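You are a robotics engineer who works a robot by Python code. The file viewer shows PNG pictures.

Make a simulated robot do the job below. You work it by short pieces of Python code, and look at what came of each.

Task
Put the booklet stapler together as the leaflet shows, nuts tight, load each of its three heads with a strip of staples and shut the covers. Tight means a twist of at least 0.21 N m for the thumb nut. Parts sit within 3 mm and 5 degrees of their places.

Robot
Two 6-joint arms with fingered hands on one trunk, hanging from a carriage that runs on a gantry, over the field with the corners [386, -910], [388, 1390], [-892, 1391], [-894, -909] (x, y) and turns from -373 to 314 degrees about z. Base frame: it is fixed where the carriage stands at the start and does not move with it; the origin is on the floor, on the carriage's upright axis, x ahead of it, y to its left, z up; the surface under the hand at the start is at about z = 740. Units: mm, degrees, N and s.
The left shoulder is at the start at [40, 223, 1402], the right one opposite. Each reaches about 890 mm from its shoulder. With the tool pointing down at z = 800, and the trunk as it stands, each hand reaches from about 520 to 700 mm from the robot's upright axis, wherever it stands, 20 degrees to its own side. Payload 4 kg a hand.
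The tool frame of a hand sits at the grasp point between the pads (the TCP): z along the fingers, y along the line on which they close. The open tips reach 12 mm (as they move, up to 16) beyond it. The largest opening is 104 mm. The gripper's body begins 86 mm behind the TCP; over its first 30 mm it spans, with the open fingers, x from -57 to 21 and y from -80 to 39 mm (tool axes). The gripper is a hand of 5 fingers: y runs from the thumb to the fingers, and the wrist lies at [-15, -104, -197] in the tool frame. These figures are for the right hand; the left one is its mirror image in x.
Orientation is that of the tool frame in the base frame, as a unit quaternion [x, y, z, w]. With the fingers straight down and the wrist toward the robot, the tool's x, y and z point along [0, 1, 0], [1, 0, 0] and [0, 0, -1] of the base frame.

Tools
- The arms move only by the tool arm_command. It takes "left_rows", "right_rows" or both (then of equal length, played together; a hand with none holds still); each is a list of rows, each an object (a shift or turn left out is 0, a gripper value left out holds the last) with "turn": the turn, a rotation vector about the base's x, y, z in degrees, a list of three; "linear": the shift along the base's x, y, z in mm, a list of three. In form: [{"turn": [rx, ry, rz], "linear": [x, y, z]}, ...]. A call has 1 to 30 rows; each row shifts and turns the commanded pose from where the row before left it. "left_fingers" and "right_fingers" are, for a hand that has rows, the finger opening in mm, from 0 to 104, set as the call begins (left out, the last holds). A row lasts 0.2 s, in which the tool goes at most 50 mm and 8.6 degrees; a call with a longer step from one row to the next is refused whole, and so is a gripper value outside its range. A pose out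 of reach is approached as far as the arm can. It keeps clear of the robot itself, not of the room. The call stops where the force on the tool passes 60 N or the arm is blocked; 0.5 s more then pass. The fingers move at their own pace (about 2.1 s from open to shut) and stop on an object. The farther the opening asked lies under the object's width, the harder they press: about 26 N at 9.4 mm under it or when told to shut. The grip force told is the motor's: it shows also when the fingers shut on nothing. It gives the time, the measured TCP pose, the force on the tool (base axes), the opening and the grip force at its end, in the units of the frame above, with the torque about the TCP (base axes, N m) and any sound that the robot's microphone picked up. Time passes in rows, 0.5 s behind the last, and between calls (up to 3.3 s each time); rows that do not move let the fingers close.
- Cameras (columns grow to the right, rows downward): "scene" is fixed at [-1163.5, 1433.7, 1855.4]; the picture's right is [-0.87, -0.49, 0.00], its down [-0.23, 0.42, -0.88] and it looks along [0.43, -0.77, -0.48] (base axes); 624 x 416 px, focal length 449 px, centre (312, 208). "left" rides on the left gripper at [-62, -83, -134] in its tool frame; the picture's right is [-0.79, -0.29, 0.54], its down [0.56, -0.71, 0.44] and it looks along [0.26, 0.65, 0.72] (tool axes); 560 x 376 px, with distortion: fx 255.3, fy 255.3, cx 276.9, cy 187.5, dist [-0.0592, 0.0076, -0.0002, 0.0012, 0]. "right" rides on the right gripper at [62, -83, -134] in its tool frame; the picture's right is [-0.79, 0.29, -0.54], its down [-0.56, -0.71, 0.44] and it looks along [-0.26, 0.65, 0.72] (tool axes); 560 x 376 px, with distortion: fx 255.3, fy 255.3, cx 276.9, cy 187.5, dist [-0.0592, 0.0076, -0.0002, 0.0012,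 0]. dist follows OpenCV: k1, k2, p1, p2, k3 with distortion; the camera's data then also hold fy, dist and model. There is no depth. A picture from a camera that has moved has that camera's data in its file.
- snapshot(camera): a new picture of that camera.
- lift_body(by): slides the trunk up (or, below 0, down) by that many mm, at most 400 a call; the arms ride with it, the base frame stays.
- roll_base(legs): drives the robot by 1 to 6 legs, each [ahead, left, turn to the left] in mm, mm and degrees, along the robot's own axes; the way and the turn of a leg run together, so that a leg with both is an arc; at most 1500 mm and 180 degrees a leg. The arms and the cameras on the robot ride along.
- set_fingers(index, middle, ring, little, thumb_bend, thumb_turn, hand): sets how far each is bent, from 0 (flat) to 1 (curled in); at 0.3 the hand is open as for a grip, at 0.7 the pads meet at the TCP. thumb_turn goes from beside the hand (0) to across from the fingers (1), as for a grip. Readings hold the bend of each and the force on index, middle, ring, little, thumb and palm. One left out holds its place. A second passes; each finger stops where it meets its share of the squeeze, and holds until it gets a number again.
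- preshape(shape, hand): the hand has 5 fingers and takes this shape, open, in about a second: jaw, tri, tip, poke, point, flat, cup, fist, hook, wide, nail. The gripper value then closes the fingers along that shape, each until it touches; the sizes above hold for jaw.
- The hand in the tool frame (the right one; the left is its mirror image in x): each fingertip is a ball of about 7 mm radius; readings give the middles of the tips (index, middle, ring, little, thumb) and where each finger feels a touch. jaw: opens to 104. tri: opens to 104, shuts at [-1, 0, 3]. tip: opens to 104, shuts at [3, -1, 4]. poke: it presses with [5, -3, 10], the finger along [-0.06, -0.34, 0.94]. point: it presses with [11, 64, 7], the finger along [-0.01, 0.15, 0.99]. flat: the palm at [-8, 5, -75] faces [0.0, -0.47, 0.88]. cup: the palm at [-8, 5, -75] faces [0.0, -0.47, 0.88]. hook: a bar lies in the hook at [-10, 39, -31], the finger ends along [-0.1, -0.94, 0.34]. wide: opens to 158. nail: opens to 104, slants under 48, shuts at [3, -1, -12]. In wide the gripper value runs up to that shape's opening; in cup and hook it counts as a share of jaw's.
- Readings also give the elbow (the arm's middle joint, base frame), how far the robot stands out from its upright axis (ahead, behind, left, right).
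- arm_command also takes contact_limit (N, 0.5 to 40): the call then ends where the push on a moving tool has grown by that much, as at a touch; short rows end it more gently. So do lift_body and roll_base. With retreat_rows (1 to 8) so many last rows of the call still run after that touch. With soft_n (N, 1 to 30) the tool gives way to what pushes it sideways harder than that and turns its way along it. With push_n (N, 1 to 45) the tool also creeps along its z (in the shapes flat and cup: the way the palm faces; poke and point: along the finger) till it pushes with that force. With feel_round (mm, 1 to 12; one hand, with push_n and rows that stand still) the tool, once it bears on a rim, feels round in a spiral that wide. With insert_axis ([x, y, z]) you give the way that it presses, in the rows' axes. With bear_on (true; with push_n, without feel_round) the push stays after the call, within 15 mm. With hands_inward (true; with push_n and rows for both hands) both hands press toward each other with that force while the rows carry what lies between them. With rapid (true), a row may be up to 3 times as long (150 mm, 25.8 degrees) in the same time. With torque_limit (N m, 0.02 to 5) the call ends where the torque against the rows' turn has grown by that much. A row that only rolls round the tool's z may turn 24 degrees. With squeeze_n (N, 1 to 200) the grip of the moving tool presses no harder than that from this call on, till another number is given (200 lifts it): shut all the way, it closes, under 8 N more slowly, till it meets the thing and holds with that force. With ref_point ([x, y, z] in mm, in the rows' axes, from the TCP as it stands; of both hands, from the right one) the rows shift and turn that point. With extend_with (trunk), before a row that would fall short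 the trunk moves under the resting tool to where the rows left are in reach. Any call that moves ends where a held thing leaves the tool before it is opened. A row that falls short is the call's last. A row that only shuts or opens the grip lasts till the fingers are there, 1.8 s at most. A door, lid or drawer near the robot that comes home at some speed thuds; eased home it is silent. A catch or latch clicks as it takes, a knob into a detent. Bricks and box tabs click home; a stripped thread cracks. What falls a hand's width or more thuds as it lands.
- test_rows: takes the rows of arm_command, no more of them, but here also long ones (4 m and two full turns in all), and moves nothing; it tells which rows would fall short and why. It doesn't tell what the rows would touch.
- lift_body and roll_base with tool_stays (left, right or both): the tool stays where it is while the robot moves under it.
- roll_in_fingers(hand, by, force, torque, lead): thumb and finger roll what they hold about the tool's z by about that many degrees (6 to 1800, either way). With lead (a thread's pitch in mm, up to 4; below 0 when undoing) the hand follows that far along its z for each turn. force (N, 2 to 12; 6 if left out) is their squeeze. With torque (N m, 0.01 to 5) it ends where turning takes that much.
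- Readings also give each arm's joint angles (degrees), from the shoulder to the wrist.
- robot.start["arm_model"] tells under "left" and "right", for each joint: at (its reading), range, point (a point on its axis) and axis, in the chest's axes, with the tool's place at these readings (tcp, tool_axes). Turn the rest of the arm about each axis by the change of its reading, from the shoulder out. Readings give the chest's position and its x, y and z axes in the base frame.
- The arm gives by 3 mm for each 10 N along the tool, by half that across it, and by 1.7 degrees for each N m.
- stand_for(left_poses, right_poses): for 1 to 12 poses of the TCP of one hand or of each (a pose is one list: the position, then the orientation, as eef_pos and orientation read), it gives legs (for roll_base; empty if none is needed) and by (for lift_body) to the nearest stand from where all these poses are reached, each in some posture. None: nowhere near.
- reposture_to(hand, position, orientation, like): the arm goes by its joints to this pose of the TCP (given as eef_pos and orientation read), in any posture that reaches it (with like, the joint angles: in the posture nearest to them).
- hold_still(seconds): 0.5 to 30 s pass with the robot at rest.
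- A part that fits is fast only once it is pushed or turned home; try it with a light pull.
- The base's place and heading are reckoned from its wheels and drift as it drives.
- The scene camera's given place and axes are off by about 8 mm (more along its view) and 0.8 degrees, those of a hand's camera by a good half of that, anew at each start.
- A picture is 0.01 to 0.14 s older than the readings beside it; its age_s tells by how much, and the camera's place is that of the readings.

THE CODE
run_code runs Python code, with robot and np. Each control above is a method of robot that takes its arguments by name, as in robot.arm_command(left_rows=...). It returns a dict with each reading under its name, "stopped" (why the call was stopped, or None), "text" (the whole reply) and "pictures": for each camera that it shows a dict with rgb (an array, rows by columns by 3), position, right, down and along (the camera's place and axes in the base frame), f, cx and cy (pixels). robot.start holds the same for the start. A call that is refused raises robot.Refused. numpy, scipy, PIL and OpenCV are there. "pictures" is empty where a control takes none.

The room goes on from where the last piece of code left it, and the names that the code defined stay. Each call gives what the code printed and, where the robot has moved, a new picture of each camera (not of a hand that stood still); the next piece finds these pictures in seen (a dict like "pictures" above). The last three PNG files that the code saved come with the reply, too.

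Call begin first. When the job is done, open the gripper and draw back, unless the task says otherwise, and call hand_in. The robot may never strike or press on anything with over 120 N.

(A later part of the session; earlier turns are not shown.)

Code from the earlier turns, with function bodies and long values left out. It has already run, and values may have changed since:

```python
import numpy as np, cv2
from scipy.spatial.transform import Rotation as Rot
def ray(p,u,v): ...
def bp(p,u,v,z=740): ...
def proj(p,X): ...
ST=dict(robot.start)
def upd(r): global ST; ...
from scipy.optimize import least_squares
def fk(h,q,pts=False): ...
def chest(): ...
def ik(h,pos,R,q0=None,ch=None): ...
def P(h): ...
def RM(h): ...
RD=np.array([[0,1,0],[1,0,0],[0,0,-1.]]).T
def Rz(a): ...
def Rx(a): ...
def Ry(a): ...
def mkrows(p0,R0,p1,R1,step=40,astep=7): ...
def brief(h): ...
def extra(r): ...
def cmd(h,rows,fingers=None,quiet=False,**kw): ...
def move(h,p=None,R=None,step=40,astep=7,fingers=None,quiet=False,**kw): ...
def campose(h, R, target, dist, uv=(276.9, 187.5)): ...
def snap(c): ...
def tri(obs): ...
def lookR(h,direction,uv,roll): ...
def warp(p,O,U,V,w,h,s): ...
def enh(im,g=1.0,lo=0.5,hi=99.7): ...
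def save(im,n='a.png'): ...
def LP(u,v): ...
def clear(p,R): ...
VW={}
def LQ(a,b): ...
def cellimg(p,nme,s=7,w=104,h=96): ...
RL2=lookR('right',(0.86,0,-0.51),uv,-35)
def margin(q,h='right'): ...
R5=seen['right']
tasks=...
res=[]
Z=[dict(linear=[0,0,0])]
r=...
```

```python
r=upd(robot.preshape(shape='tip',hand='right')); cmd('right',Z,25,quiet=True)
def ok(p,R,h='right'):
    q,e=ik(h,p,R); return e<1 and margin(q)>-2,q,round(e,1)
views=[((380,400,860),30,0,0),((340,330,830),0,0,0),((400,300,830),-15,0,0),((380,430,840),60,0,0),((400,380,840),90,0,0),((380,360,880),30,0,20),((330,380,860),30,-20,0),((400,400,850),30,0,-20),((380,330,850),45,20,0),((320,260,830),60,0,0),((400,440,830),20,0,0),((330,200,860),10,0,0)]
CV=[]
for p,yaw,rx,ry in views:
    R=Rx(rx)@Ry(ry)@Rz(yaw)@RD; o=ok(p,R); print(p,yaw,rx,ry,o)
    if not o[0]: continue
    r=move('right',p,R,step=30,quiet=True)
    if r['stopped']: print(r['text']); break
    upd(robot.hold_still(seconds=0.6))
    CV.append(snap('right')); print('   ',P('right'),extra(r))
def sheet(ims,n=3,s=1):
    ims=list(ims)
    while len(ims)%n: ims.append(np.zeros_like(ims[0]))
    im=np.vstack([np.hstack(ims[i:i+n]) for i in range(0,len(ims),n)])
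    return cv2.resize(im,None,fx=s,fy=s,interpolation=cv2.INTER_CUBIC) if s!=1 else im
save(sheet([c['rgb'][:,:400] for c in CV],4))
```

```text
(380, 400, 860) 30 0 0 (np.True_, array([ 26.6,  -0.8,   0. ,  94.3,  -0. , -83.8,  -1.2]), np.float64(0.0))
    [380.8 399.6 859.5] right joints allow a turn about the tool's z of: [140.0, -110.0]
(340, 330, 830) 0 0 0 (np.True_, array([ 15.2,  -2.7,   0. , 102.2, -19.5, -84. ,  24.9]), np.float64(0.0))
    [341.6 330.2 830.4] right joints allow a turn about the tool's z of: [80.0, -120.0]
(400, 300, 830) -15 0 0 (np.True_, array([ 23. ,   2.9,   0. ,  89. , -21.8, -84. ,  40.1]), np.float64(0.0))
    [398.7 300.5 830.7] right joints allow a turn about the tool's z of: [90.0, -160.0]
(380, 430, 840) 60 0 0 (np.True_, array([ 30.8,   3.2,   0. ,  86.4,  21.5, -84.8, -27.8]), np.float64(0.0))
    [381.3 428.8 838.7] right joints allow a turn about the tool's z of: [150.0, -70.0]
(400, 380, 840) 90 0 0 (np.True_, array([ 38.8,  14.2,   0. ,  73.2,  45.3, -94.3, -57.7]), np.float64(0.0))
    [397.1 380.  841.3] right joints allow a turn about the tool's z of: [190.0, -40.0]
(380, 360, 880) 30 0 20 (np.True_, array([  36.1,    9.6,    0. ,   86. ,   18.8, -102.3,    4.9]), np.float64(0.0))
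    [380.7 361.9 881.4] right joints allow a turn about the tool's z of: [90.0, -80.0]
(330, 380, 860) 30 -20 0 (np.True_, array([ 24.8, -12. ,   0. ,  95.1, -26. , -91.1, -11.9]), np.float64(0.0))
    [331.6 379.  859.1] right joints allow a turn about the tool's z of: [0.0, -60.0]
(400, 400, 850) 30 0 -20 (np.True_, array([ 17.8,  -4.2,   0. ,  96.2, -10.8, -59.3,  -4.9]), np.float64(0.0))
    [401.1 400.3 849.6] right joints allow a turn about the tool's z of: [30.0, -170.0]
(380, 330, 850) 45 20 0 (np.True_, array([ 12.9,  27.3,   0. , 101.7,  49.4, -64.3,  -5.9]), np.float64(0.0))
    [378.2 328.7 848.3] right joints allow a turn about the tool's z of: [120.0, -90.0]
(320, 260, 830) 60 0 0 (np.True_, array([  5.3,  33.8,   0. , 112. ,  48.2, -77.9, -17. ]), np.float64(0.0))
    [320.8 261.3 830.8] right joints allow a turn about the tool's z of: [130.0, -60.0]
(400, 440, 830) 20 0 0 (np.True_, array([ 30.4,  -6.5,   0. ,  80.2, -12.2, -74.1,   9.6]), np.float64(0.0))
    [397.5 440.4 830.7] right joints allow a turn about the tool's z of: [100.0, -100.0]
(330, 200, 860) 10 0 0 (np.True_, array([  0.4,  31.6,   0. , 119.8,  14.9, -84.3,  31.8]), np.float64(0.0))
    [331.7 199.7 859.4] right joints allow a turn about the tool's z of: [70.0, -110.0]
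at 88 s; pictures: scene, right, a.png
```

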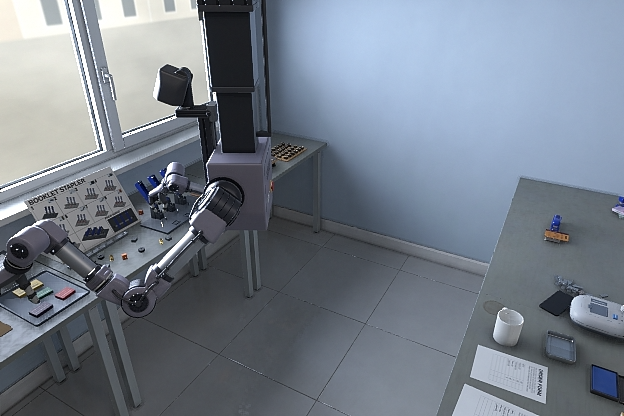

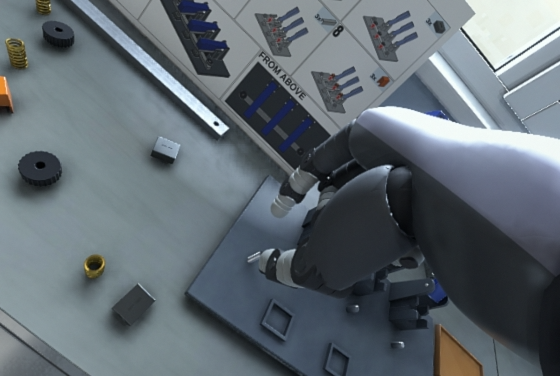

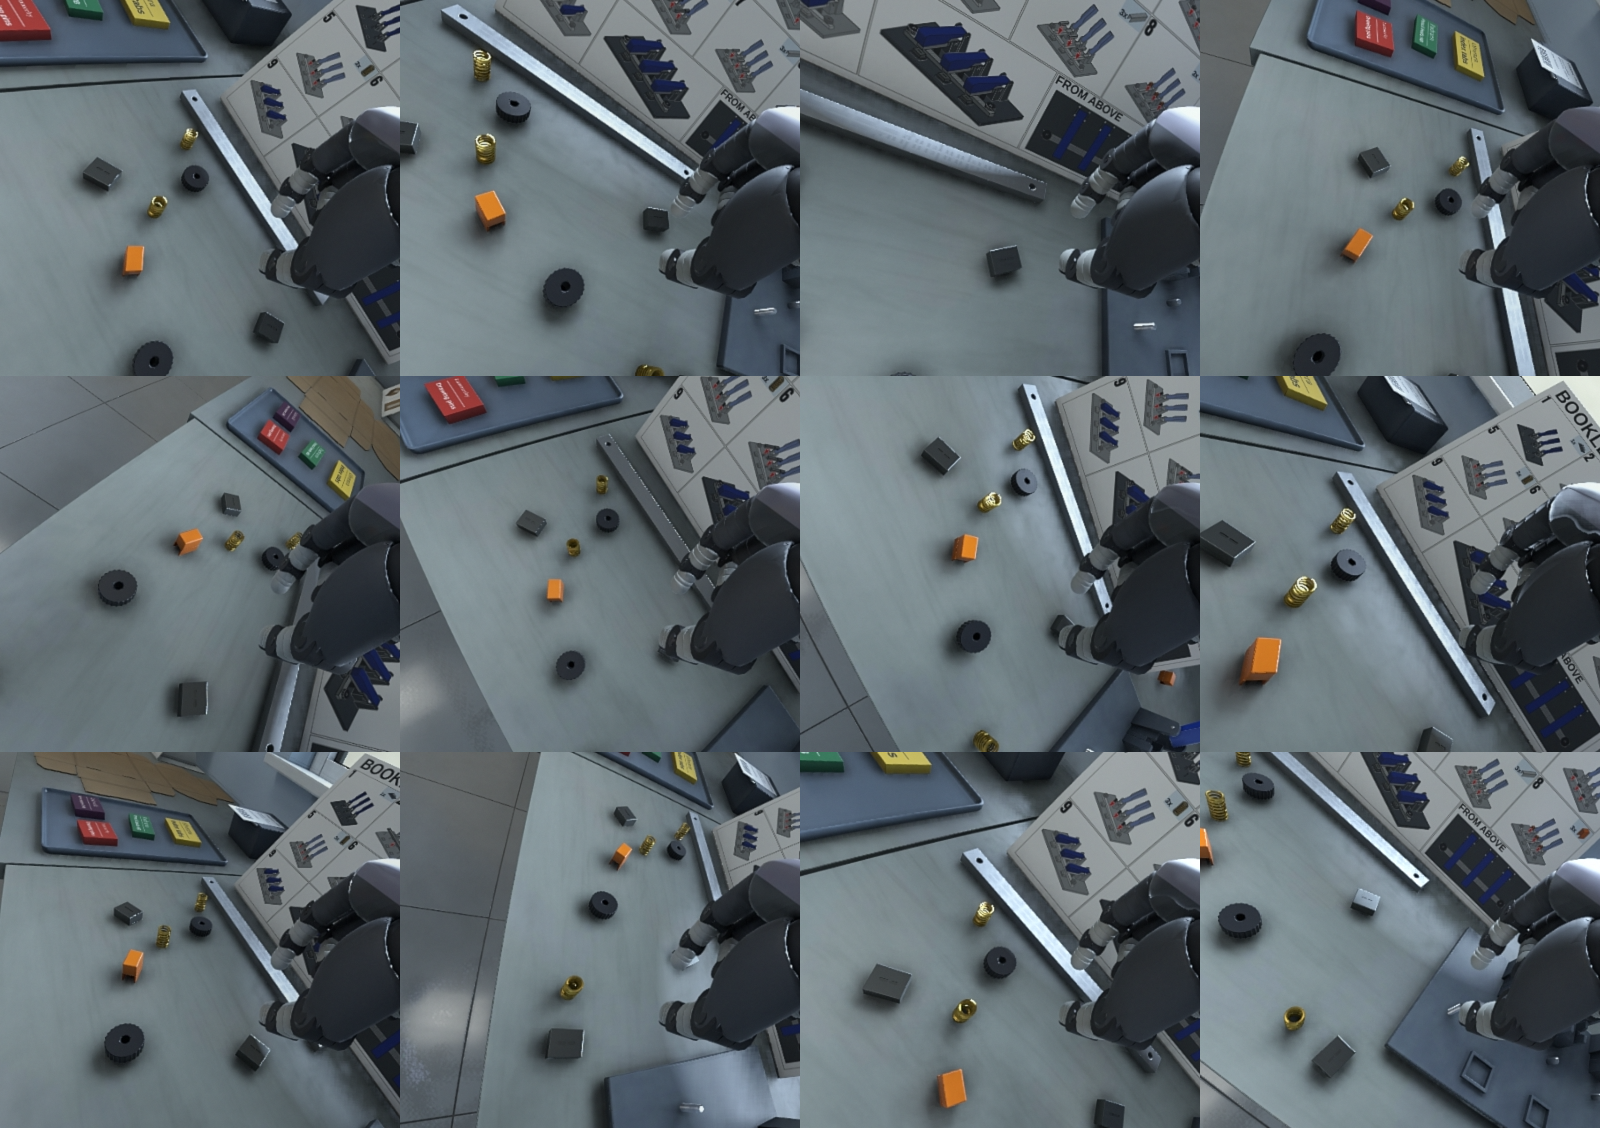

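```python
def hole(p,u,v,r=6):
    g=cv2.cvtColor(p['rgb'],cv2.COLOR_RGB2GRAY).astype(float)
    for it in range(3):
        u0,v0=int(round(u)),int(round(v))
        if u0-r<0 or v0-r<0 or u0+r>=560 or v0+r>=376: return None
        w=g[v0-r:v0+r+1,u0-r:u0+r+1]; yy,xx=np.mgrid[-r:r+1,-r:r+1]; m=xx**2+yy**2<=r*r
        ring=m&(xx**2+yy**2>=(r-1.5)**2); bg=np.median(w[ring]); lo=np.percentile(w[m],3)
        W=np.clip((bg-w)/(bg-lo+1e-6),0,1); W=np.clip((W-0.3)/0.4,0,1)*m
        if W.sum()<1: return None
        u,v=u0+(W*xx).sum()/W.sum(),v0+(W*yy).sum()/W.sum()
    return u,v
man={'nut1':{0:(197,177),1:(114,103),3:(250,200),5:(208,144),6:(226,105),7:(151,187),8:(202,173),9:(277,96),10:(202,208),11:(58,32)},
'nut2':{0:(154,360),1:(165,286),3:(119,355),4:(118,210),5:(172,289),6:(176,259),8:(124,288),9:(204,151),11:(40,164)},
'railL':{0:(194,99),1:(62,16),3:(279,138),5:(209,68),6:(233,20),7:(150,106),8:(211,132),10:(179,108)},
'railR':{1:(286,173),2:(232,186),6:(307,229),7:(284,320),10:(351,303),11:(216,124)}}
OBS=[];crops=[]
for k,d in man.items():
    for i,(u,v) in d.items():
        uv_=hole(CV[i],u,v,5 if 'rail' in k else 7)
        if uv_ is None: continue
        OBS.append((k,i,*uv_))
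        c=cv2.getRectSubPix(CV[i]['rgb'],(25,25),(float(uv_[0]),float(uv_[1]))); c=cv2.resize(enh(c),(150,150),interpolation=cv2.INTER_CUBIC); cv2.drawMarker(c,(75,75),(255,0,0),cv2.MARKER_CROSS,10); crops.append(c)
save(sheet(crops,9))
def corr(p,x):
    q=dict(p); M=np.stack([p['right'],p['down'],p['along']],1); U_,_,Vt=np.linalg.svd(M); M=U_@Vt
    q['position']=np.array(p['position'])+M@x[:3]; M=M@Rot.from_rotvec(np.radians(x[3:6])).as_matrix()
    q['right'],q['down'],q['along']=M.T; return q
names=list(man)
X0=np.array([tri([(CV[i],u,v) for kk,i,u,v in OBS if kk==k])[0] for k in names]); print(X0)
def f(x):
    X=x[6:].reshape(-1,3); C=[corr(c,x[:6]) for c in CV]
    return np.concatenate([proj(C[i],X[names.index(k)])-(u,v) for k,i,u,v in OBS]+[x[:3]/4*0.4,x[3:6]/0.45*0.4])
x0=np.r_[np.zeros(6),X0.ravel()]; print(np.std(f(x0)))
s=least_squares(f,x0,loss='soft_l1',f_scale=0.5); print(np.round(s.x[:6],2).tolist(),s.x[6:].reshape(-1,3),np.std(s.fun)); print(s.fun)
print(np.sqrt(np.diag(np.linalg.inv(s.jac.T@s.jac)))[:6]*0.4)
```

```text
[[415.6 497.3 750.7]
 [300.6 372.2 760.2]
 [466.9 595.3 753.9]
 [476.3 313.6 753.8]]
2.055598728318183
[-5.4, 2.94, -2.85, -0.13, 0.29, -0.2] [[408.3 494.9 753.8]
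 [295.9 370.4 755.9]
 [463.8 595.4 750.7]
 [469.8 314.3 753.2]] 1.606322591966725
[-1.1  0.5  0.1  0.6 -0.5  0.6  0.3  0.7  0.8 -0.3 -0.9 -0.2  1.6 -8.7  4.1 -4.6  0.  -1.9  0.   0.2 -0.3  0.2  0.5 -0.5  1.6 -0.5 -0.   0.3 -0.2  0.8  1.6
 -0.2 -1.2  0.2 -1.2  0.8 -0.5 -0.3 -0.9  0.4 -0.   0.1 -0.6  0.7  0.1  0.5  1.  -0.3 -0.7 -0.1  4.8 -4.3  0.4 -1.4 -0.4 -0.2  0.4  1.2  0.2  0.4 -0.5 -0.2
  0.6 -0.9 -0.1  0.1 -0.5  0.3 -0.3 -0.1  0.3 -0.2]
[0.9 0.9 0.6 0.2 0.2 0.1]
at 88 s; pictures: a.png
```

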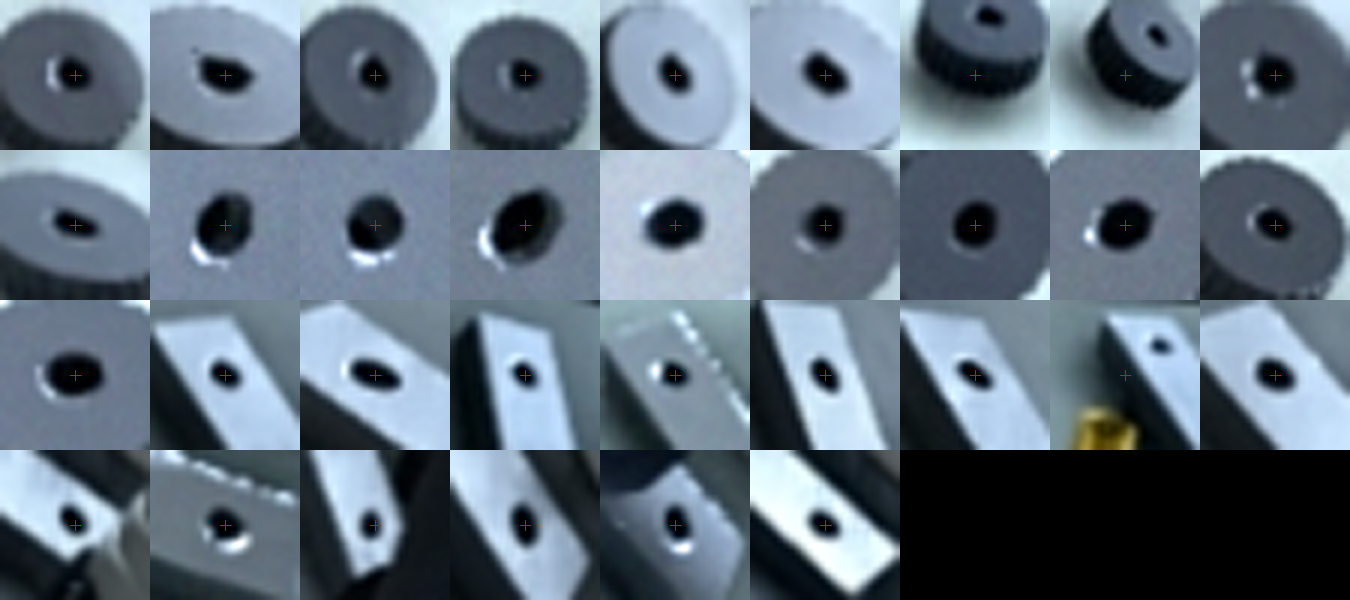

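```python
OBS=[o for o in OBS if (o[0],o[1]) not in[('nut1',8),('nut1',9),('railL',8)]]
HM=np.full((376,560),255,np.uint8)
cv2.fillPoly(HM,[np.array([(250,245),(262,190),(300,145),(350,100),(420,100),(560,125),(560,376),(480,376),(410,300),(300,305),(250,280)])],0)
sift=cv2.SIFT_create(contrastThreshold=0.02)
def feats(p):
    g=cv2.cvtColor(p['rgb'],cv2.COLOR_RGB2GRAY); k,d=sift.detectAndCompute(cv2.resize(g,None,fx=2,fy=2,interpolation=cv2.INTER_CUBIC),cv2.resize(HM,None,fx=2,fy=2))
    return np.array([((a.pt[0]+.5)/2-.5-.125,(a.pt[1]+.5)/2-.5-.125) for a in k]),d,np.array([a.size/2 for a in k])
FE=[feats(c) for c in CV]; C1=[corr(c,s.x[:6]) for c in CV]
par={}
def find(a):
    while par.setdefault(a,a)!=a: a=par[a]
    return a
bf=cv2.BFMatcher()
for i in range(len(CV)):
    for j in range(i):
        for m,n_ in bf.knnMatch(FE[i][1],FE[j][1],k=2):
            if m.distance<0.72*n_.distance and FE[i][2][m.queryIdx]<9:
                X,e=tri([(C1[i],*FE[i][0][m.queryIdx]),(C1[j],*FE[j][0][m.trainIdx])])
                if np.abs(e).max()<1.8 and 730<X[2]<1050 and X[0]>200: par[find((i,m.queryIdx))]=find((j,m.trainIdx))
tr={}
for a in list(par): tr.setdefault(find(a),[]).append(a)
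T=[]
for t in tr.values():
    if len(t)>=3 and len({a[0] for a in t})==len(t):
        o=[(i,*FE[i][0][k]) for i,k in t]; X,e=tri([(C1[i],u,v) for i,u,v in o])
        if np.abs(e).max()<2.5: T.append(o)
nS=len(T)
for k in names: T.append([(i,u,v) for kk,i,u,v in OBS if kk==k])
print(nS,[sum(any(a[0]==i for a in t) for t in T) for i in range(len(CV))])
from scipy.sparse import lil_matrix
def BA(CV,T,x0,sp=0.3,sr=0.08,spx=0.35,fixcal=False):
    nv=len(CV); I=np.array([a[0] for t in T for a in t]); J=np.array([j for j,t in enumerate(T) for a in t]); UV=np.array([a[1:] for t in T for a in t])
    X0=np.array([tri([(corr(CV[i],x0),u,v) for i,u,v in t])[0] for t in T])
    def f(x):
        d=x[6:6+6*nv].reshape(-1,6); X=x[6+6*nv:].reshape(-1,3); out=np.zeros_like(UV)
        for i in range(nv):
            m=I==i
            if m.any(): out[m]=proj(corr(CV[i],x[:6]+d[i]),X[J[m]])-UV[m]
        pri=(x[:6]-x0)/0.01 if fixcal else x[:6]/np.r_[[4]*3,[.45]*3]
        return np.r_[out.ravel()/spx,(d/np.r_[[sp]*3,[sr]*3]).ravel(),pri]
    x=np.r_[x0,np.zeros(6*nv),X0.ravel()]
    for it in range(8):
        r0=f(x); n=len(x); Jm=np.zeros((len(r0),n)); m2=2*len(I)
        for k in range(6):
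            e=np.zeros(n); e[k]=1e-3; Jm[:,k]=(f(x+e)-r0)/1e-3
            e=np.zeros(n); e[6+k:6+6*nv:6]=1e-3; g=(f(x+e)-r0)/1e-3
            Jm[np.arange(m2),6+6*np.repeat(I,2)+k]=g[:m2]; Jm[m2+6*np.arange(nv)+k,6+6*np.arange(nv)+k]=g[m2+6*np.arange(nv)+k]
        for k in range(3):
            e=np.zeros(n); e[6+6*nv+k::3]=1e-3; g=(f(x+e)-r0)/1e-3; Jm[np.arange(m2),6+6*nv+3*np.repeat(J,2)+k]=g[:m2]
        w=np.ones(len(r0)); w[:m2]=1/np.sqrt(1+(r0[:m2]/1.5)**2)
        Hh=(Jm*w[:,None]).T@(Jm*w[:,None]); x=x-np.linalg.solve(Hh+1e-6*np.eye(n),(Jm*w[:,None]).T@(r0*w))
    r0=f(x)
    return x[:6],x[6:6+6*nv].reshape(-1,6),x[6+6*nv:].reshape(-1,3),np.median(np.abs(r0[:m2]))*spx*1.48,np.sqrt(np.diag(np.linalg.inv(Hh+1e-6*np.eye(n))))[:6]
np.set_printoptions(precision=2)
cal,dv,X,res_,sd=BA(CV,T,s.x[:6]); print(cal,sd,res_); print(dv); print(X[-4:])
```

```text
486 [255, 132, 106, 100, 39, 115, 211, 210, 221, 177, 205, 109]
[-3.77  4.   -0.67 -0.05 -0.23 -0.18] [0.36 0.36 0.46 0.06 0.06 0.06] 0.12658350156569612
[[-0.32  0.4  -0.2   0.   -0.06 -0.06]
 [-0.09 -0.18  0.48 -0.01  0.02 -0.02]
 [-0.1   0.31 -0.48  0.03 -0.03 -0.08]
 [-0.06  0.31  0.52 -0.01  0.    0.02]
 [-0.41  0.06  0.44 -0.03 -0.12 -0.02]
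 [ 0.39  0.25  0.07 -0.08  0.    0.02]
 [ 0.66  0.03  0.01  0.11  0.19  0.03]
 [-0.4  -0.31 -0.12 -0.04 -0.04  0.09]
 [-0.41 -0.25 -0.5  -0.04 -0.01 -0.04]
 [-0.05  0.32  0.03 -0.03 -0.01 -0.02]
 [ 0.46 -0.69 -0.06  0.09  0.03  0.02]
 [ 0.3  -0.22 -0.21 -0.01  0.01  0.05]]
[[406.88 493.55 755.57]
 [296.22 370.05 755.53]
 [461.86 593.57 751.74]
 [470.89 314.66 751.12]]
at 88 s; pictures: none, as the robot has not moved
```

```python
CAL={'right':cal.copy(),'left':np.zeros(6)}
def shot(h='right',wait=0.5):
    if wait: upd(robot.hold_still(seconds=wait))
    raw=snap(h); p=corr(raw,CAL[h]); p['raw']=raw; p['tp']=P(h); p['tR']=RM(h)
    return p
CVc=[corr(c,cal+d) for c,d in zip(CV,dv)]
views=[((380,100,830),0,0,0),((390,40,840),30,0,0),((370,-20,830),0,0,0),((390,-60,840),40,0,0),((380,-130,830),10,0,0),((400,-140,840),60,0,0),((400,-40,850),85,0,0),((400,60,850),85,0,0),((330,-40,830),10,0,-25),((330,60,830),10,0,-25)]
SV=[]
for p,yaw,rx,ry in views:
    R=Rx(rx)@Ry(ry)@Rz(yaw)@RD; o=ok(p,R); print(p,yaw,rx,ry,o)
    if not o[0]: continue
    r=move('right',p,R,step=30,quiet=True)
    if r['stopped']: print(r['text']); break
    SV.append(shot()); print('   ',P('right'),extra(r))
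save(sheet([c['rgb'][:,:400] for c in SV],4))
```

```text
(380, 100, 830) 0 0 0 (np.True_, array([ -5.97,  48.61,   0.  , 107.32,  23.03, -68.27,  45.46]), np.float64(0.0))
    [380.3  99.7 831.9] right joints allow a turn about the tool's z of: [80.0, -120.0]
(390, 40, 840) 30 0 0 (np.True_, array([-31.78,  86.24,   0.  ,  99.77,  65.02, -23.54,  22.18]), np.float64(0.0))
    [388.3  45.4 839.3] right hand out of reach, approached as far as the arm can: row 5 (row 5: the arm can't take that pose from this posture; short by 6.0 mm and 2.0 degrees) | right joints allow a turn about the tool's z of: [120.0, 0.0]
(370, -20, 830) 0 0 0 (np.False_, array([-36.93,  82.5 ,   0.  ,  98.58,  32.32, -33.83,  72.11]), np.float64(23.2))
(390, -60, 840) 40 0 0 (np.False_, array([-42.15, 101.23,   0.  ,  73.68, 158.12, -27.07, -66.66]), np.float64(1.2))
(380, -130, 830) 10 0 0 (np.False_, array([-52.76, 102.66,   0.  ,  67.69, 164.  , -14.24, -46.9 ]), np.float64(26.1))
(400, -140, 840) 60 0 0 (np.True_, array([ 27.97,  65.1 ,   0.  ,  34.71,  90.  , -81.93, -82.93]), np.float64(0.0))
    [388.   44.4 836.9] right hand out of reach, approached as far as the arm can: row 1 (row 1: the arm can't take that pose from this posture; short by 27.0 mm and 4.0 degrees) | right joints allow a turn about the tool's z of: [120.0, 0.0]
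(400, -40, 850) 85 0 0 (np.True_, array([ 27.22,  60.24,   0.  ,  51.22,  87.82, -93.25, -86.69]), np.float64(0.0))
    [398.9 -39.3 851.2] right joints allow a turn about the tool's z of: [40.0, -10.0]
(400, 60, 850) 85 0 0 (np.True_, array([ 19.64,  56.99,   0.  ,  72.14,  88.01, -86.56, -69.5 ]), np.float64(0.0))
    [399.7  60.6 848.9] right joints allow a turn about the tool's z of: [170.0, -30.0]
(330, -40, 830) 10 0 -25 (np.False_, array([-61.9 ,  98.77,   0.  , 105.01, 143.49,  51.7 , -37.07]), np.float64(55.5))
(330, 60, 830) 10 0 -25 (np.False_, array([-52.75,  78.99,   0.  , 105.95, -40.83, -40.6 , 126.  ]), np.float64(10.5))
at 97 s; pictures: scene, right, a.png
```

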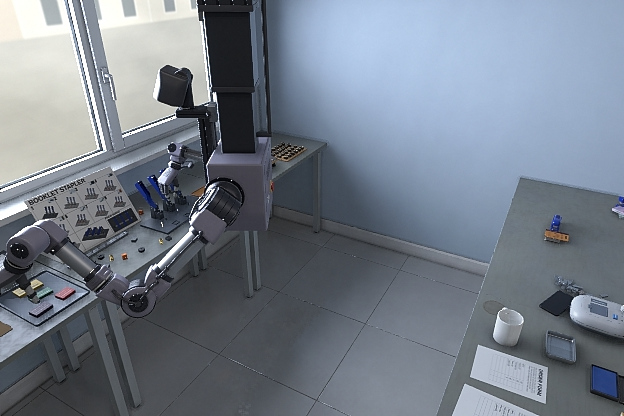

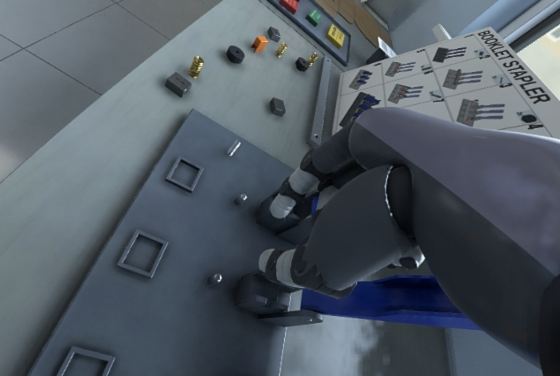

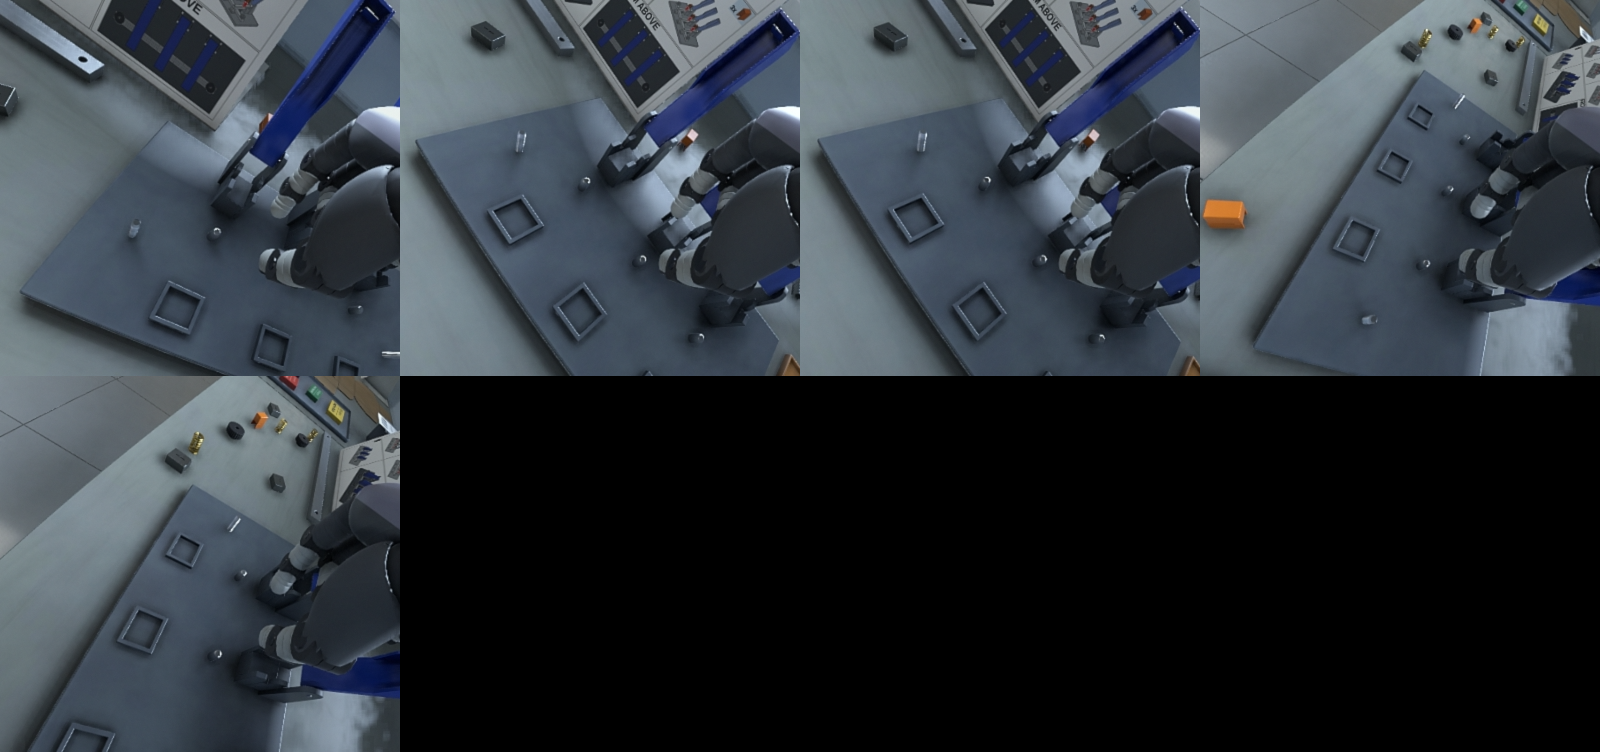

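```python
def zoom(p,u,v,r=40,s=6,marks=(),g=0.8,grid=10):
    u0,v0=int(round(u))-r,int(round(v))-r
    M=np.array([[s,0,-(u0-.5)*s-.5],[0,s,-(v0-.5)*s-.5]],float)
    im=cv2.warpAffine(p['rgb'],M,(2*r*s,2*r*s),flags=cv2.INTER_CUBIC); im=np.ascontiguousarray(enh(im,g))
    if grid:
      for a in range((u0//grid+1)*grid,u0+2*r,grid):
        x=int(round((a-u0+.5)*s-.5)); cv2.line(im,(x,0),(x,6),(255,255,0),1); cv2.putText(im,str(a),(x-11,18),0,0.38,(255,255,0),1)
      for a in range((v0//grid+1)*grid,v0+2*r,grid):
        y=int(round((a-v0+.5)*s-.5)); cv2.line(im,(0,y),(6,y),(255,255,0),1); cv2.putText(im,str(a),(8,y+4),0,0.38,(255,255,0),1)
    for X in marks:
        X=np.atleast_2d(X); q=(proj(p,X)-(u0,v0)+.5)*s-.5
        if len(X)==1: cv2.drawMarker(im,tuple(int(round(a)) for a in q[0]),(255,0,0),cv2.MARKER_CROSS,12,1)
        else: cv2.polylines(im,[np.round(q*16).astype(np.int32)],False,(255,0,0),1,cv2.LINE_AA,4)
    return im
def zoomX(p,X,r=30,s=6,marks=None,**k):
    u,v=proj(p,X); return zoom(p,u,v,r,s,[X] if marks is None else marks,**k)
def ortho(p,c,z,w=60,h=None,s=6,marks=(),g=0.8,grid=10):
    # top view, x up, y left, centred on c
    h=w if h is None else h
    O=np.array([c[0]+h/2,c[1]+w/2,z]); im=np.ascontiguousarray(enh(warp(p,O,[0,-1,0],[-1,0,0],w,h,s),g)) 
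    for y in np.arange(np.ceil((c[1]-w/2)/grid)*grid,c[1]+w/2,grid):
        a=int(round((O[1]-y)*s)); cv2.line(im,(a,0),(a,6),(255,255,0),1); cv2.putText(im,str(int(y)),(a-11,18),0,0.38,(255,255,0),1)
        for x in np.arange(np.ceil((c[0]-h/2)/grid)*grid,c[0]+h/2,grid): cv2.circle(im,(a,int(round((O[0]-x)*s))),1,(255,255,0),-1)
    for x in np.arange(np.ceil((c[0]-h/2)/grid)*grid,c[0]+h/2,grid):
        a=int(round((O[0]-x)*s)); cv2.line(im,(0,a),(6,a),(255,255,0),1); cv2.putText(im,str(int(x)),(8,a+4),0,0.38,(255,255,0),1)
    for X in marks:
        X=np.atleast_2d(X); q=np.stack([(O[1]-X[:,1])*s,(O[0]-X[:,0])*s],1)
        if len(X)==1: cv2.drawMarker(im,tuple(int(round(a)) for a in q[0]),(255,0,0),cv2.MARKER_CROSS,12,1)
        else: cv2.polylines(im,[np.round(q*16).astype(np.int32)],False,(255,0,0),1,cv2.LINE_AA,4)
    return im
print('corner FL',tri([(SV[0],21,292),(SV[1],16,141),(SV[3],224,70),(SV[4],192,109),(CVc[11],187,293)]))
print('corner BL',tri([(SV[0],166,122),(SV[1],201,98),(CVc[11],268,175)]))
print('stud top',tri([(SV[0],136,221),(SV[1],121,133),(SV[3],263,96),(SV[4],238,142)]))
print('peg1',tri([(SV[0],216,232),(SV[1],186,181),(SV[3],266,138),(SV[4],243,197)]))
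print('peg2',tri([(SV[0],358,308),(SV[1],244,259),(SV[3],250,188),(SV[4],218,277)]))
print('pock1',tri([(SV[0],178,307),(SV[1],116,219),(SV[3],221,116),(SV[4],185,174)]))
print('pock2',tri([(SV[0],274,345),(SV[1],180,311),(SV[3],194,165),(SV[4],143,254)]))
```

```text
corner FL (array([295.9 , 210.71, 752.56]), [[-3.0, -1.4], [-0.2, 1.6], [0.2, 0.1], [-0.4, -0.1], [1.3, -0.3]])
corner BL (array([469.35, 220.33, 750.5 ]), [[0.6, -2.1], [-1.8, 1.6], [0.6, -0.3]])
stud top (array([358.29, 180.41, 777.76]), [[-1.4, -0.4], [1.1, 1.8], [0.2, -0.7], [0.1, 0.1]])
peg1 (array([388.3 , 126.55, 767.01]), [[-0.3, -1.1], [-0.6, 1.5], [1.0, -0.7], [-0.8, 0.7]])
peg2 (array([375.33,  26.05, 811.71]), [[-17.5, -14.4], [20.8, 20.0], [2.1, -16.5], [-9.2, 3.7]])
pock1 (array([327.45, 123.38, 757.38]), [[-0.6, -0.8], [0.1, 1.0], [1.0, -0.3], [-1.1, 0.2]])
pock2 (array([331.7 ,  39.  , 757.76]), [[-0.9, 1.3], [0.3, 0.4], [1.7, 0.2], [-0.9, 0.3]])
at 97 s; pictures: none, as the robot has not moved
```

```python
X=[358.3,180.4,777.8]
row1=[zoomX(SV[i],[358.3,180.4,765],24,7,marks=[[X,[358.3,180.4,752]]]) for i in(0,1,3,4)]
row2=[ortho(SV[i],(327.5,123.4),757.4,48,s=7) for i in(0,1,3,4)]
row3=[zoomX(SV[i],[388.3,126.5,760],24,7,marks=[[[388.3,126.5,767],[388.3,126.5,752]]]) for i in(0,1,3,4)]
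save(sheet(row1+row2+row3,4),'a.png')
save(np.hstack([zoom(SV[0],250,170,60,6),zoom(SV[1],240,150,60,6)]),'b.png')
save(np.hstack([zoom(SV[3],290,280,60,6),zoom(SV[4],280,290,60,6)]),'c.png')
```

```text
at 97 s; pictures: a.png, b.png, c.png
```

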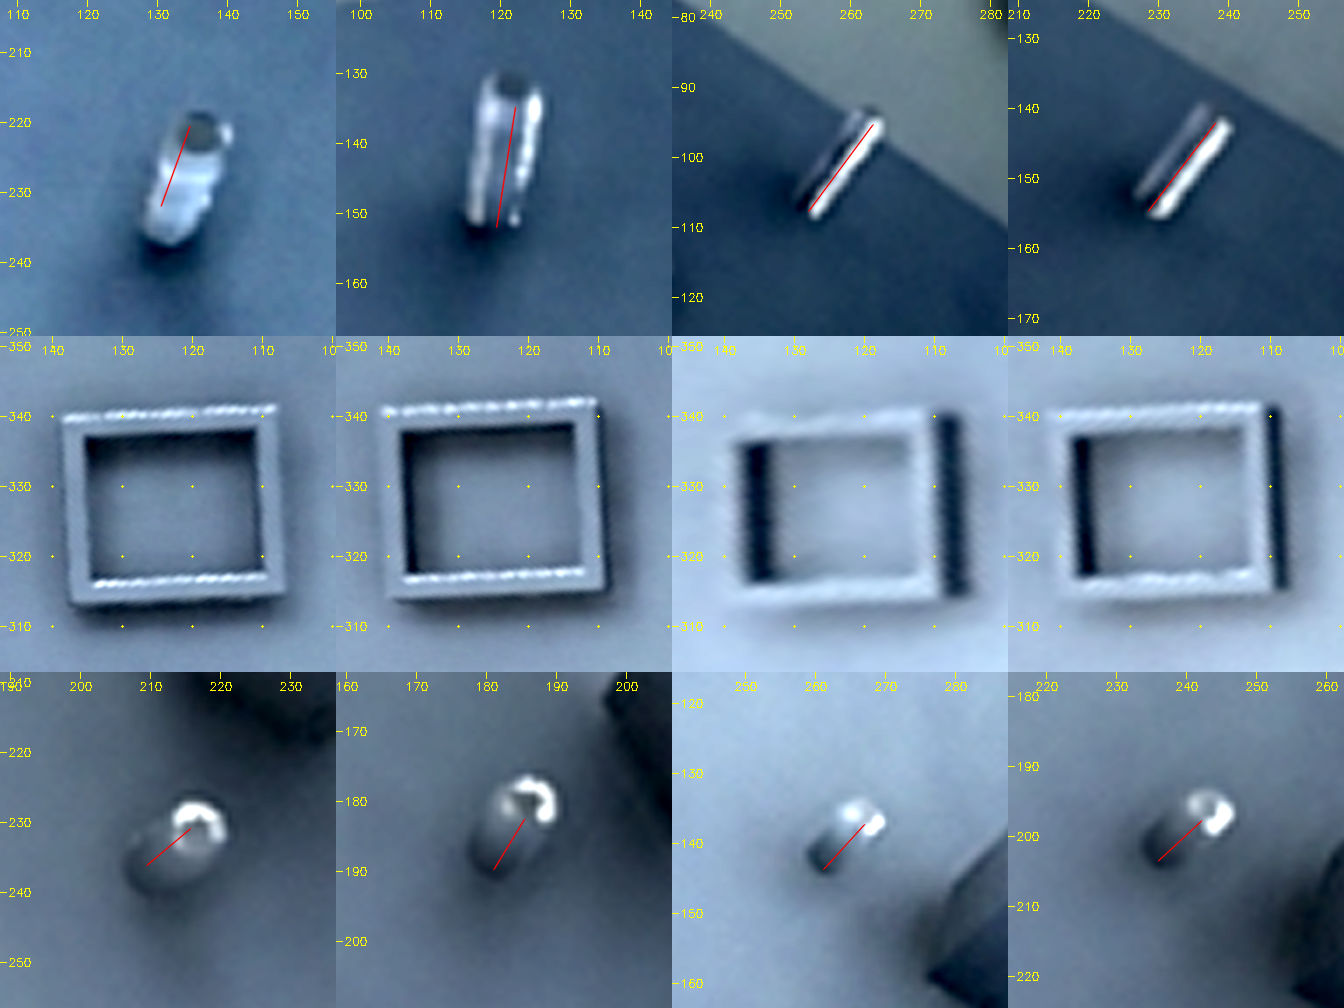

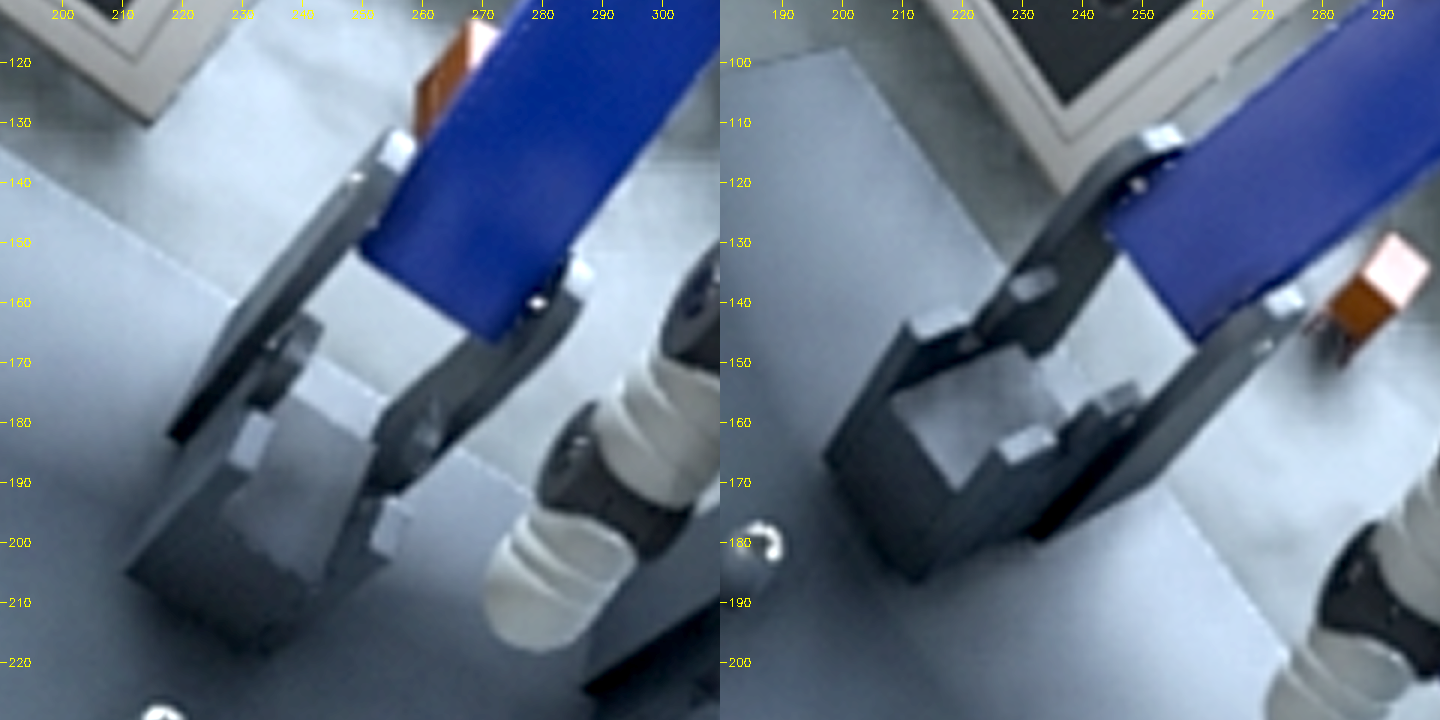

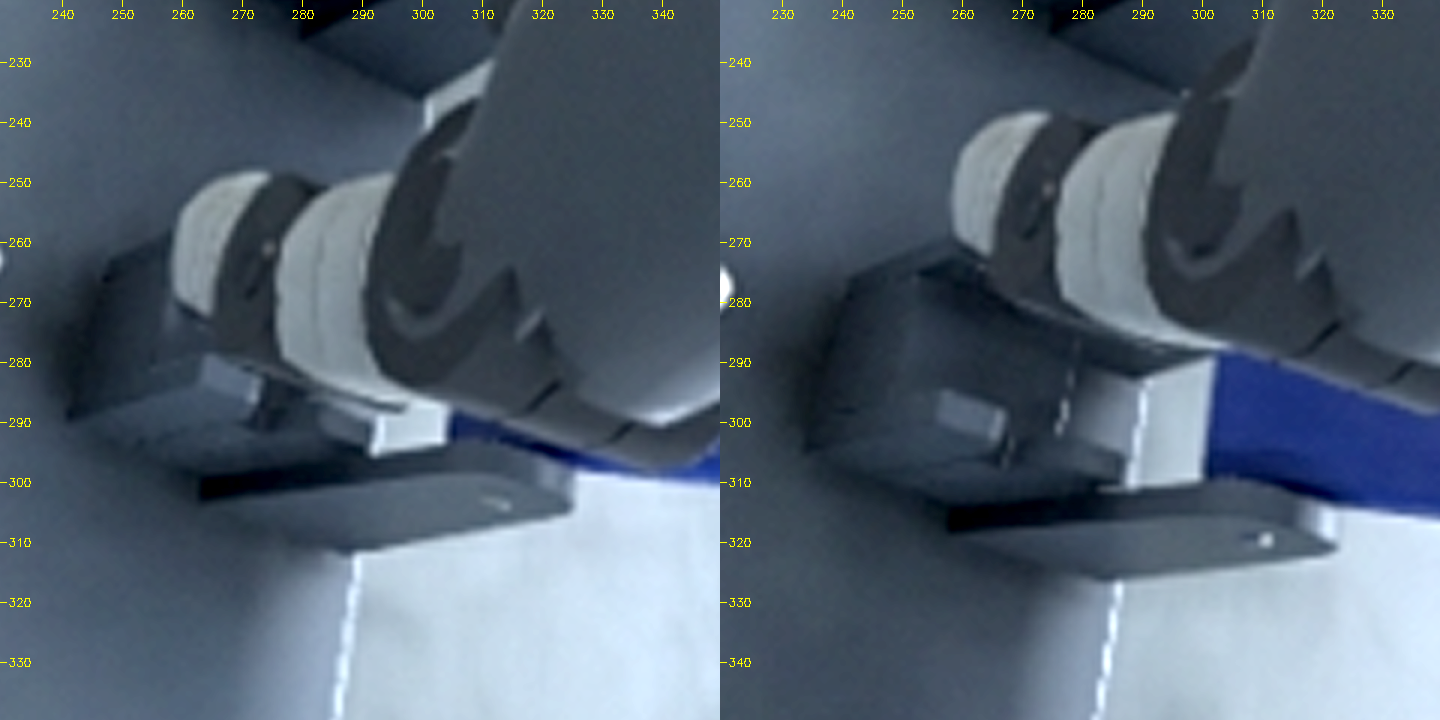

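```python
tasks=[((360,180,770),0),((375,-100,770),0),((360,180,770),60),((375,-100,770),60),((375,-100,770),-30),((330,125,760),0),((335,-45,760),0),((330,125,760),90),((335,-45,760),90),((390,125,790),90),((400,-45,790),90),((400,-45,900),90),((380,40,900),0)]
res=[]
for hd in(0,):
  for sx in(-250,-200,-150,-100):
    for sy in(50,100,150):
      for cz in(1220,1280,1340):
        C=Rz(hd); c=np.array([sx,sy,cz])-C@np.array([40,-223,0]); ms=[]
        for p,yaw in tasks:
            q,e=ik('right',p,Rz(yaw)@RD,q0=[10,20,0,90,10,-70,0],ch=(c,C)); ms.append(margin(q) if e<1 else -e)
        res.append((round(sum(min(m,20) for m in ms)),round(min(ms)),hd,sx,sy,cz,np.round(ms),c))
res.sort(key=lambda a:-a[0])
for a in res[:6]: print(a)
```

```text
(170, -1, 0, -100, 150, 1280, array([ 1., 43., 16., 28., 36., 10., 39., 11., 12., 10., 11., -1., 25.]), array([-140.,  373., 1280.]))
(158, -6, 0, -100, 100, 1340, array([-4., 34.,  9., 34., 27.,  3., 28., 18., 19., 17., -6.,  5., 16.]), array([-140.,  323., 1340.]))
(146, -7, 0, -100, 50, 1340, array([-7., 28.,  3., 35., 21., -4., 21., 11., 19., 12., 21.,  5.,  7.]), array([-140.,  273., 1340.]))
(143, -22, 0, -100, 150, 1340, array([  3.,  34.,  16.,  -4.,  33.,  11.,  35.,  19.,  16.,  19., -22.,   6.,  26.]), array([-140.,  373., 1340.]))
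(141, -7, 0, -100, 100, 1280, array([-7., 38.,  8., 29., 29.,  1., 31., 10., 12., 10., 12., -1., 17.]), array([-140.,  323., 1280.]))
(136, -15, 0, -150, 100, 1280, array([ -4.,  34.,   9.,  30.,  27.,   3.,  29.,  14.,  14.,  16., -15.,   3.,  16.]), array([-190.,  323., 1280.]))
at 97 s; pictures: none, as the robot has not moved
```

```python
def base(): 
    C=np.array(ST['chest axes']); return np.array([*ST['chest position'][:2],np.degrees(np.arctan2(C[0][1],C[0][0]))])
def drive(x,y,hd=None,**kw):
    b=base(); d=Rz(-b[2])@np.array([x-b[0],y-b[1],0]); legs=[[float(d[0]),float(d[1]),0]]
    if hd is not None and abs(hd-b[2])>0.7: legs.append([0,0,float(hd-b[2])])
    r=upd(robot.roll_base(legs=legs,**kw)); print('base',base(),'R',P('right'),'L',P('left'),r['stopped'],extra(r)); return r
move('right',[340,150,900],Rz(40)@RD)
r=upd(robot.roll_base(legs=[[0,0,float(-base()[2])]]))
drive(-160,360,0)
r=upd(robot.lift_body(by=60)); print(ST['chest position'],P('right'),P('left'))
```

```text
right t=99.0 p=[358.4 126.9 885.5] F=[-0.2, -0.3, 0.4] T=[0.0, -0.01, 0.02] gap=25.2 gf=0.1 ff=[0.0, 0.0, 0.0, 0.0, 0.0, 0.0] stop=None err [ 18.4 -23.1 -14.5] 12.1 right hand out of reach, approached as far as the arm can: row 6 (row 6: the arm can't take that pose from this posture; short by 15.0 mm and 6.0 degrees) | right joints allow a turn about the tool's z of: [0.0, 0.0]
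base [-159.8   360.4    -0.06] R [ 294.6 -131.2  885.7] L [ 432.9  784.2 1031.9] None 
[-159.7, 360.5, 1278.9] [ 295.  -132.4  946. ] [ 434.   783.6 1091.7]
at 104 s; pictures: scene, right, left
```

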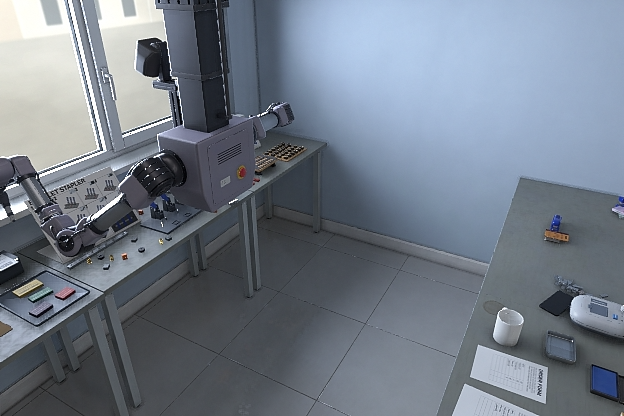

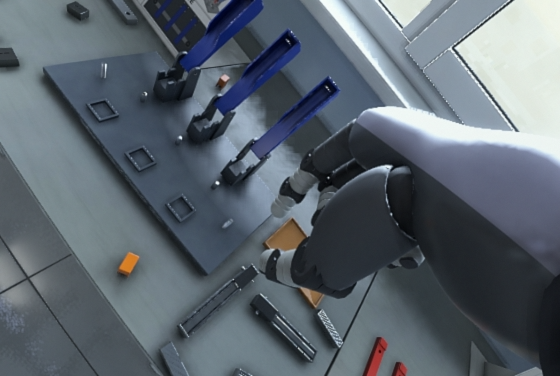

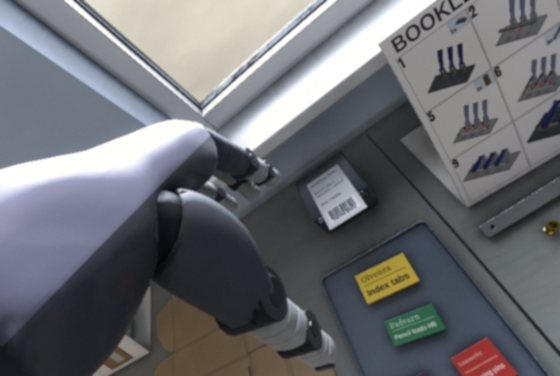

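```python
print(ST['right_joint angles'],ST['right_elbow'],RM('right'))
print(ik('right',P('right'),RM('right'),q0=[10,20,0,90,10,-70,0]))
print(ik('right',[380,0,900],Rz(20)@RD,q0=[10,20,0,90,10,-70,0]),ik('right',[380,0,900],Rz(20)@RD))
r=robot.test_rows(right_rows=mkrows(P('right'),RM('right'),[380,0,900],Rz(20)@RD)); print(r['text'])
```

```text
[-23.5, 89.7, 0.0, 110.2, 83.1, -31.2, -2.8] [-92.5, -207.1, 1265.9] [[-0.4   0.92 -0.  ]
 [ 0.92  0.4   0.  ]
 [ 0.   -0.   -1.  ]]
(array([-17.75,  83.03,   0.  , 109.8 ,  80.54, -38.97,  -4.92]), np.float64(2.912751388914269e-13))
(array([ 15.05,  24.92,   0.  , 104.06,  35.47, -81.53, -11.99]), np.float64(1.0189087902605726e-13)) (array([-62.01, 140.32,   0.  ,  96.06, -49.53, -14.48, 172.  ]), np.float64(37.57295629560864))
every row is in reach
right fingertips at the last pose, as now bent (base frame): [[395.0, 14.0, 896.0], [380.0, -10.0, 947.0], [382.0, -26.0, 955.0], [385.0, -43.0, 962.0], [361.0, -6.0, 897.0]]
at 104 s; pictures: scene
```

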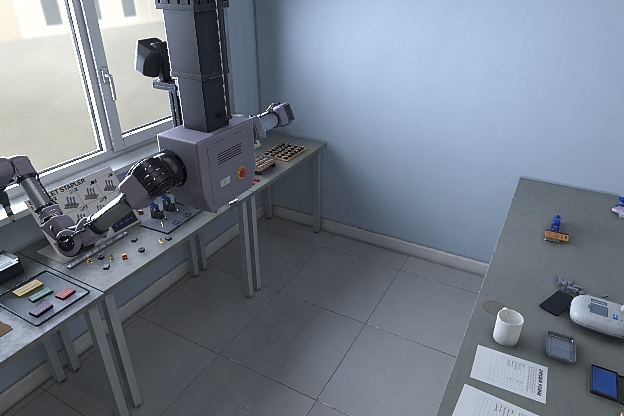

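```python
def quat(R): return Rot.from_matrix(R).as_quat().tolist()
QN=[10,20,0,90,10,-70,0]
p=[340,-20,920]; R=Rz(20)@RD; q,e=ik('right',p,R,q0=QN); print(q)
r=upd(robot.reposture_to(hand='right',position=p,orientation=quat(R),like=q.tolist())); print(brief('right'),ST['right_joint angles'],extra(r))
def ok(p,R,h='right'):
    q,e=ik(h,p,R,q0=QN); return bool(e<1 and margin(q)>-3 and q[1]<62),np.round(q).tolist(),round(e,1)
```

```text
[  7.48  35.92   0.   113.19  43.44 -78.97  -4.75]
right t=106.3 p=[339.7 -20.6 919.7] F=[0.1, 0.0, -0.3] T=[-0.01, 0.0, 0.0] gap=25.2 gf=0.1 ff=[0.0, 0.1, 0.0, 0.0, 0.0, 0.1] stop=None [7.4, 36.0, 0.0, 113.2, 43.6, -78.8, -4.9]
at 106 s; pictures: scene, right
```

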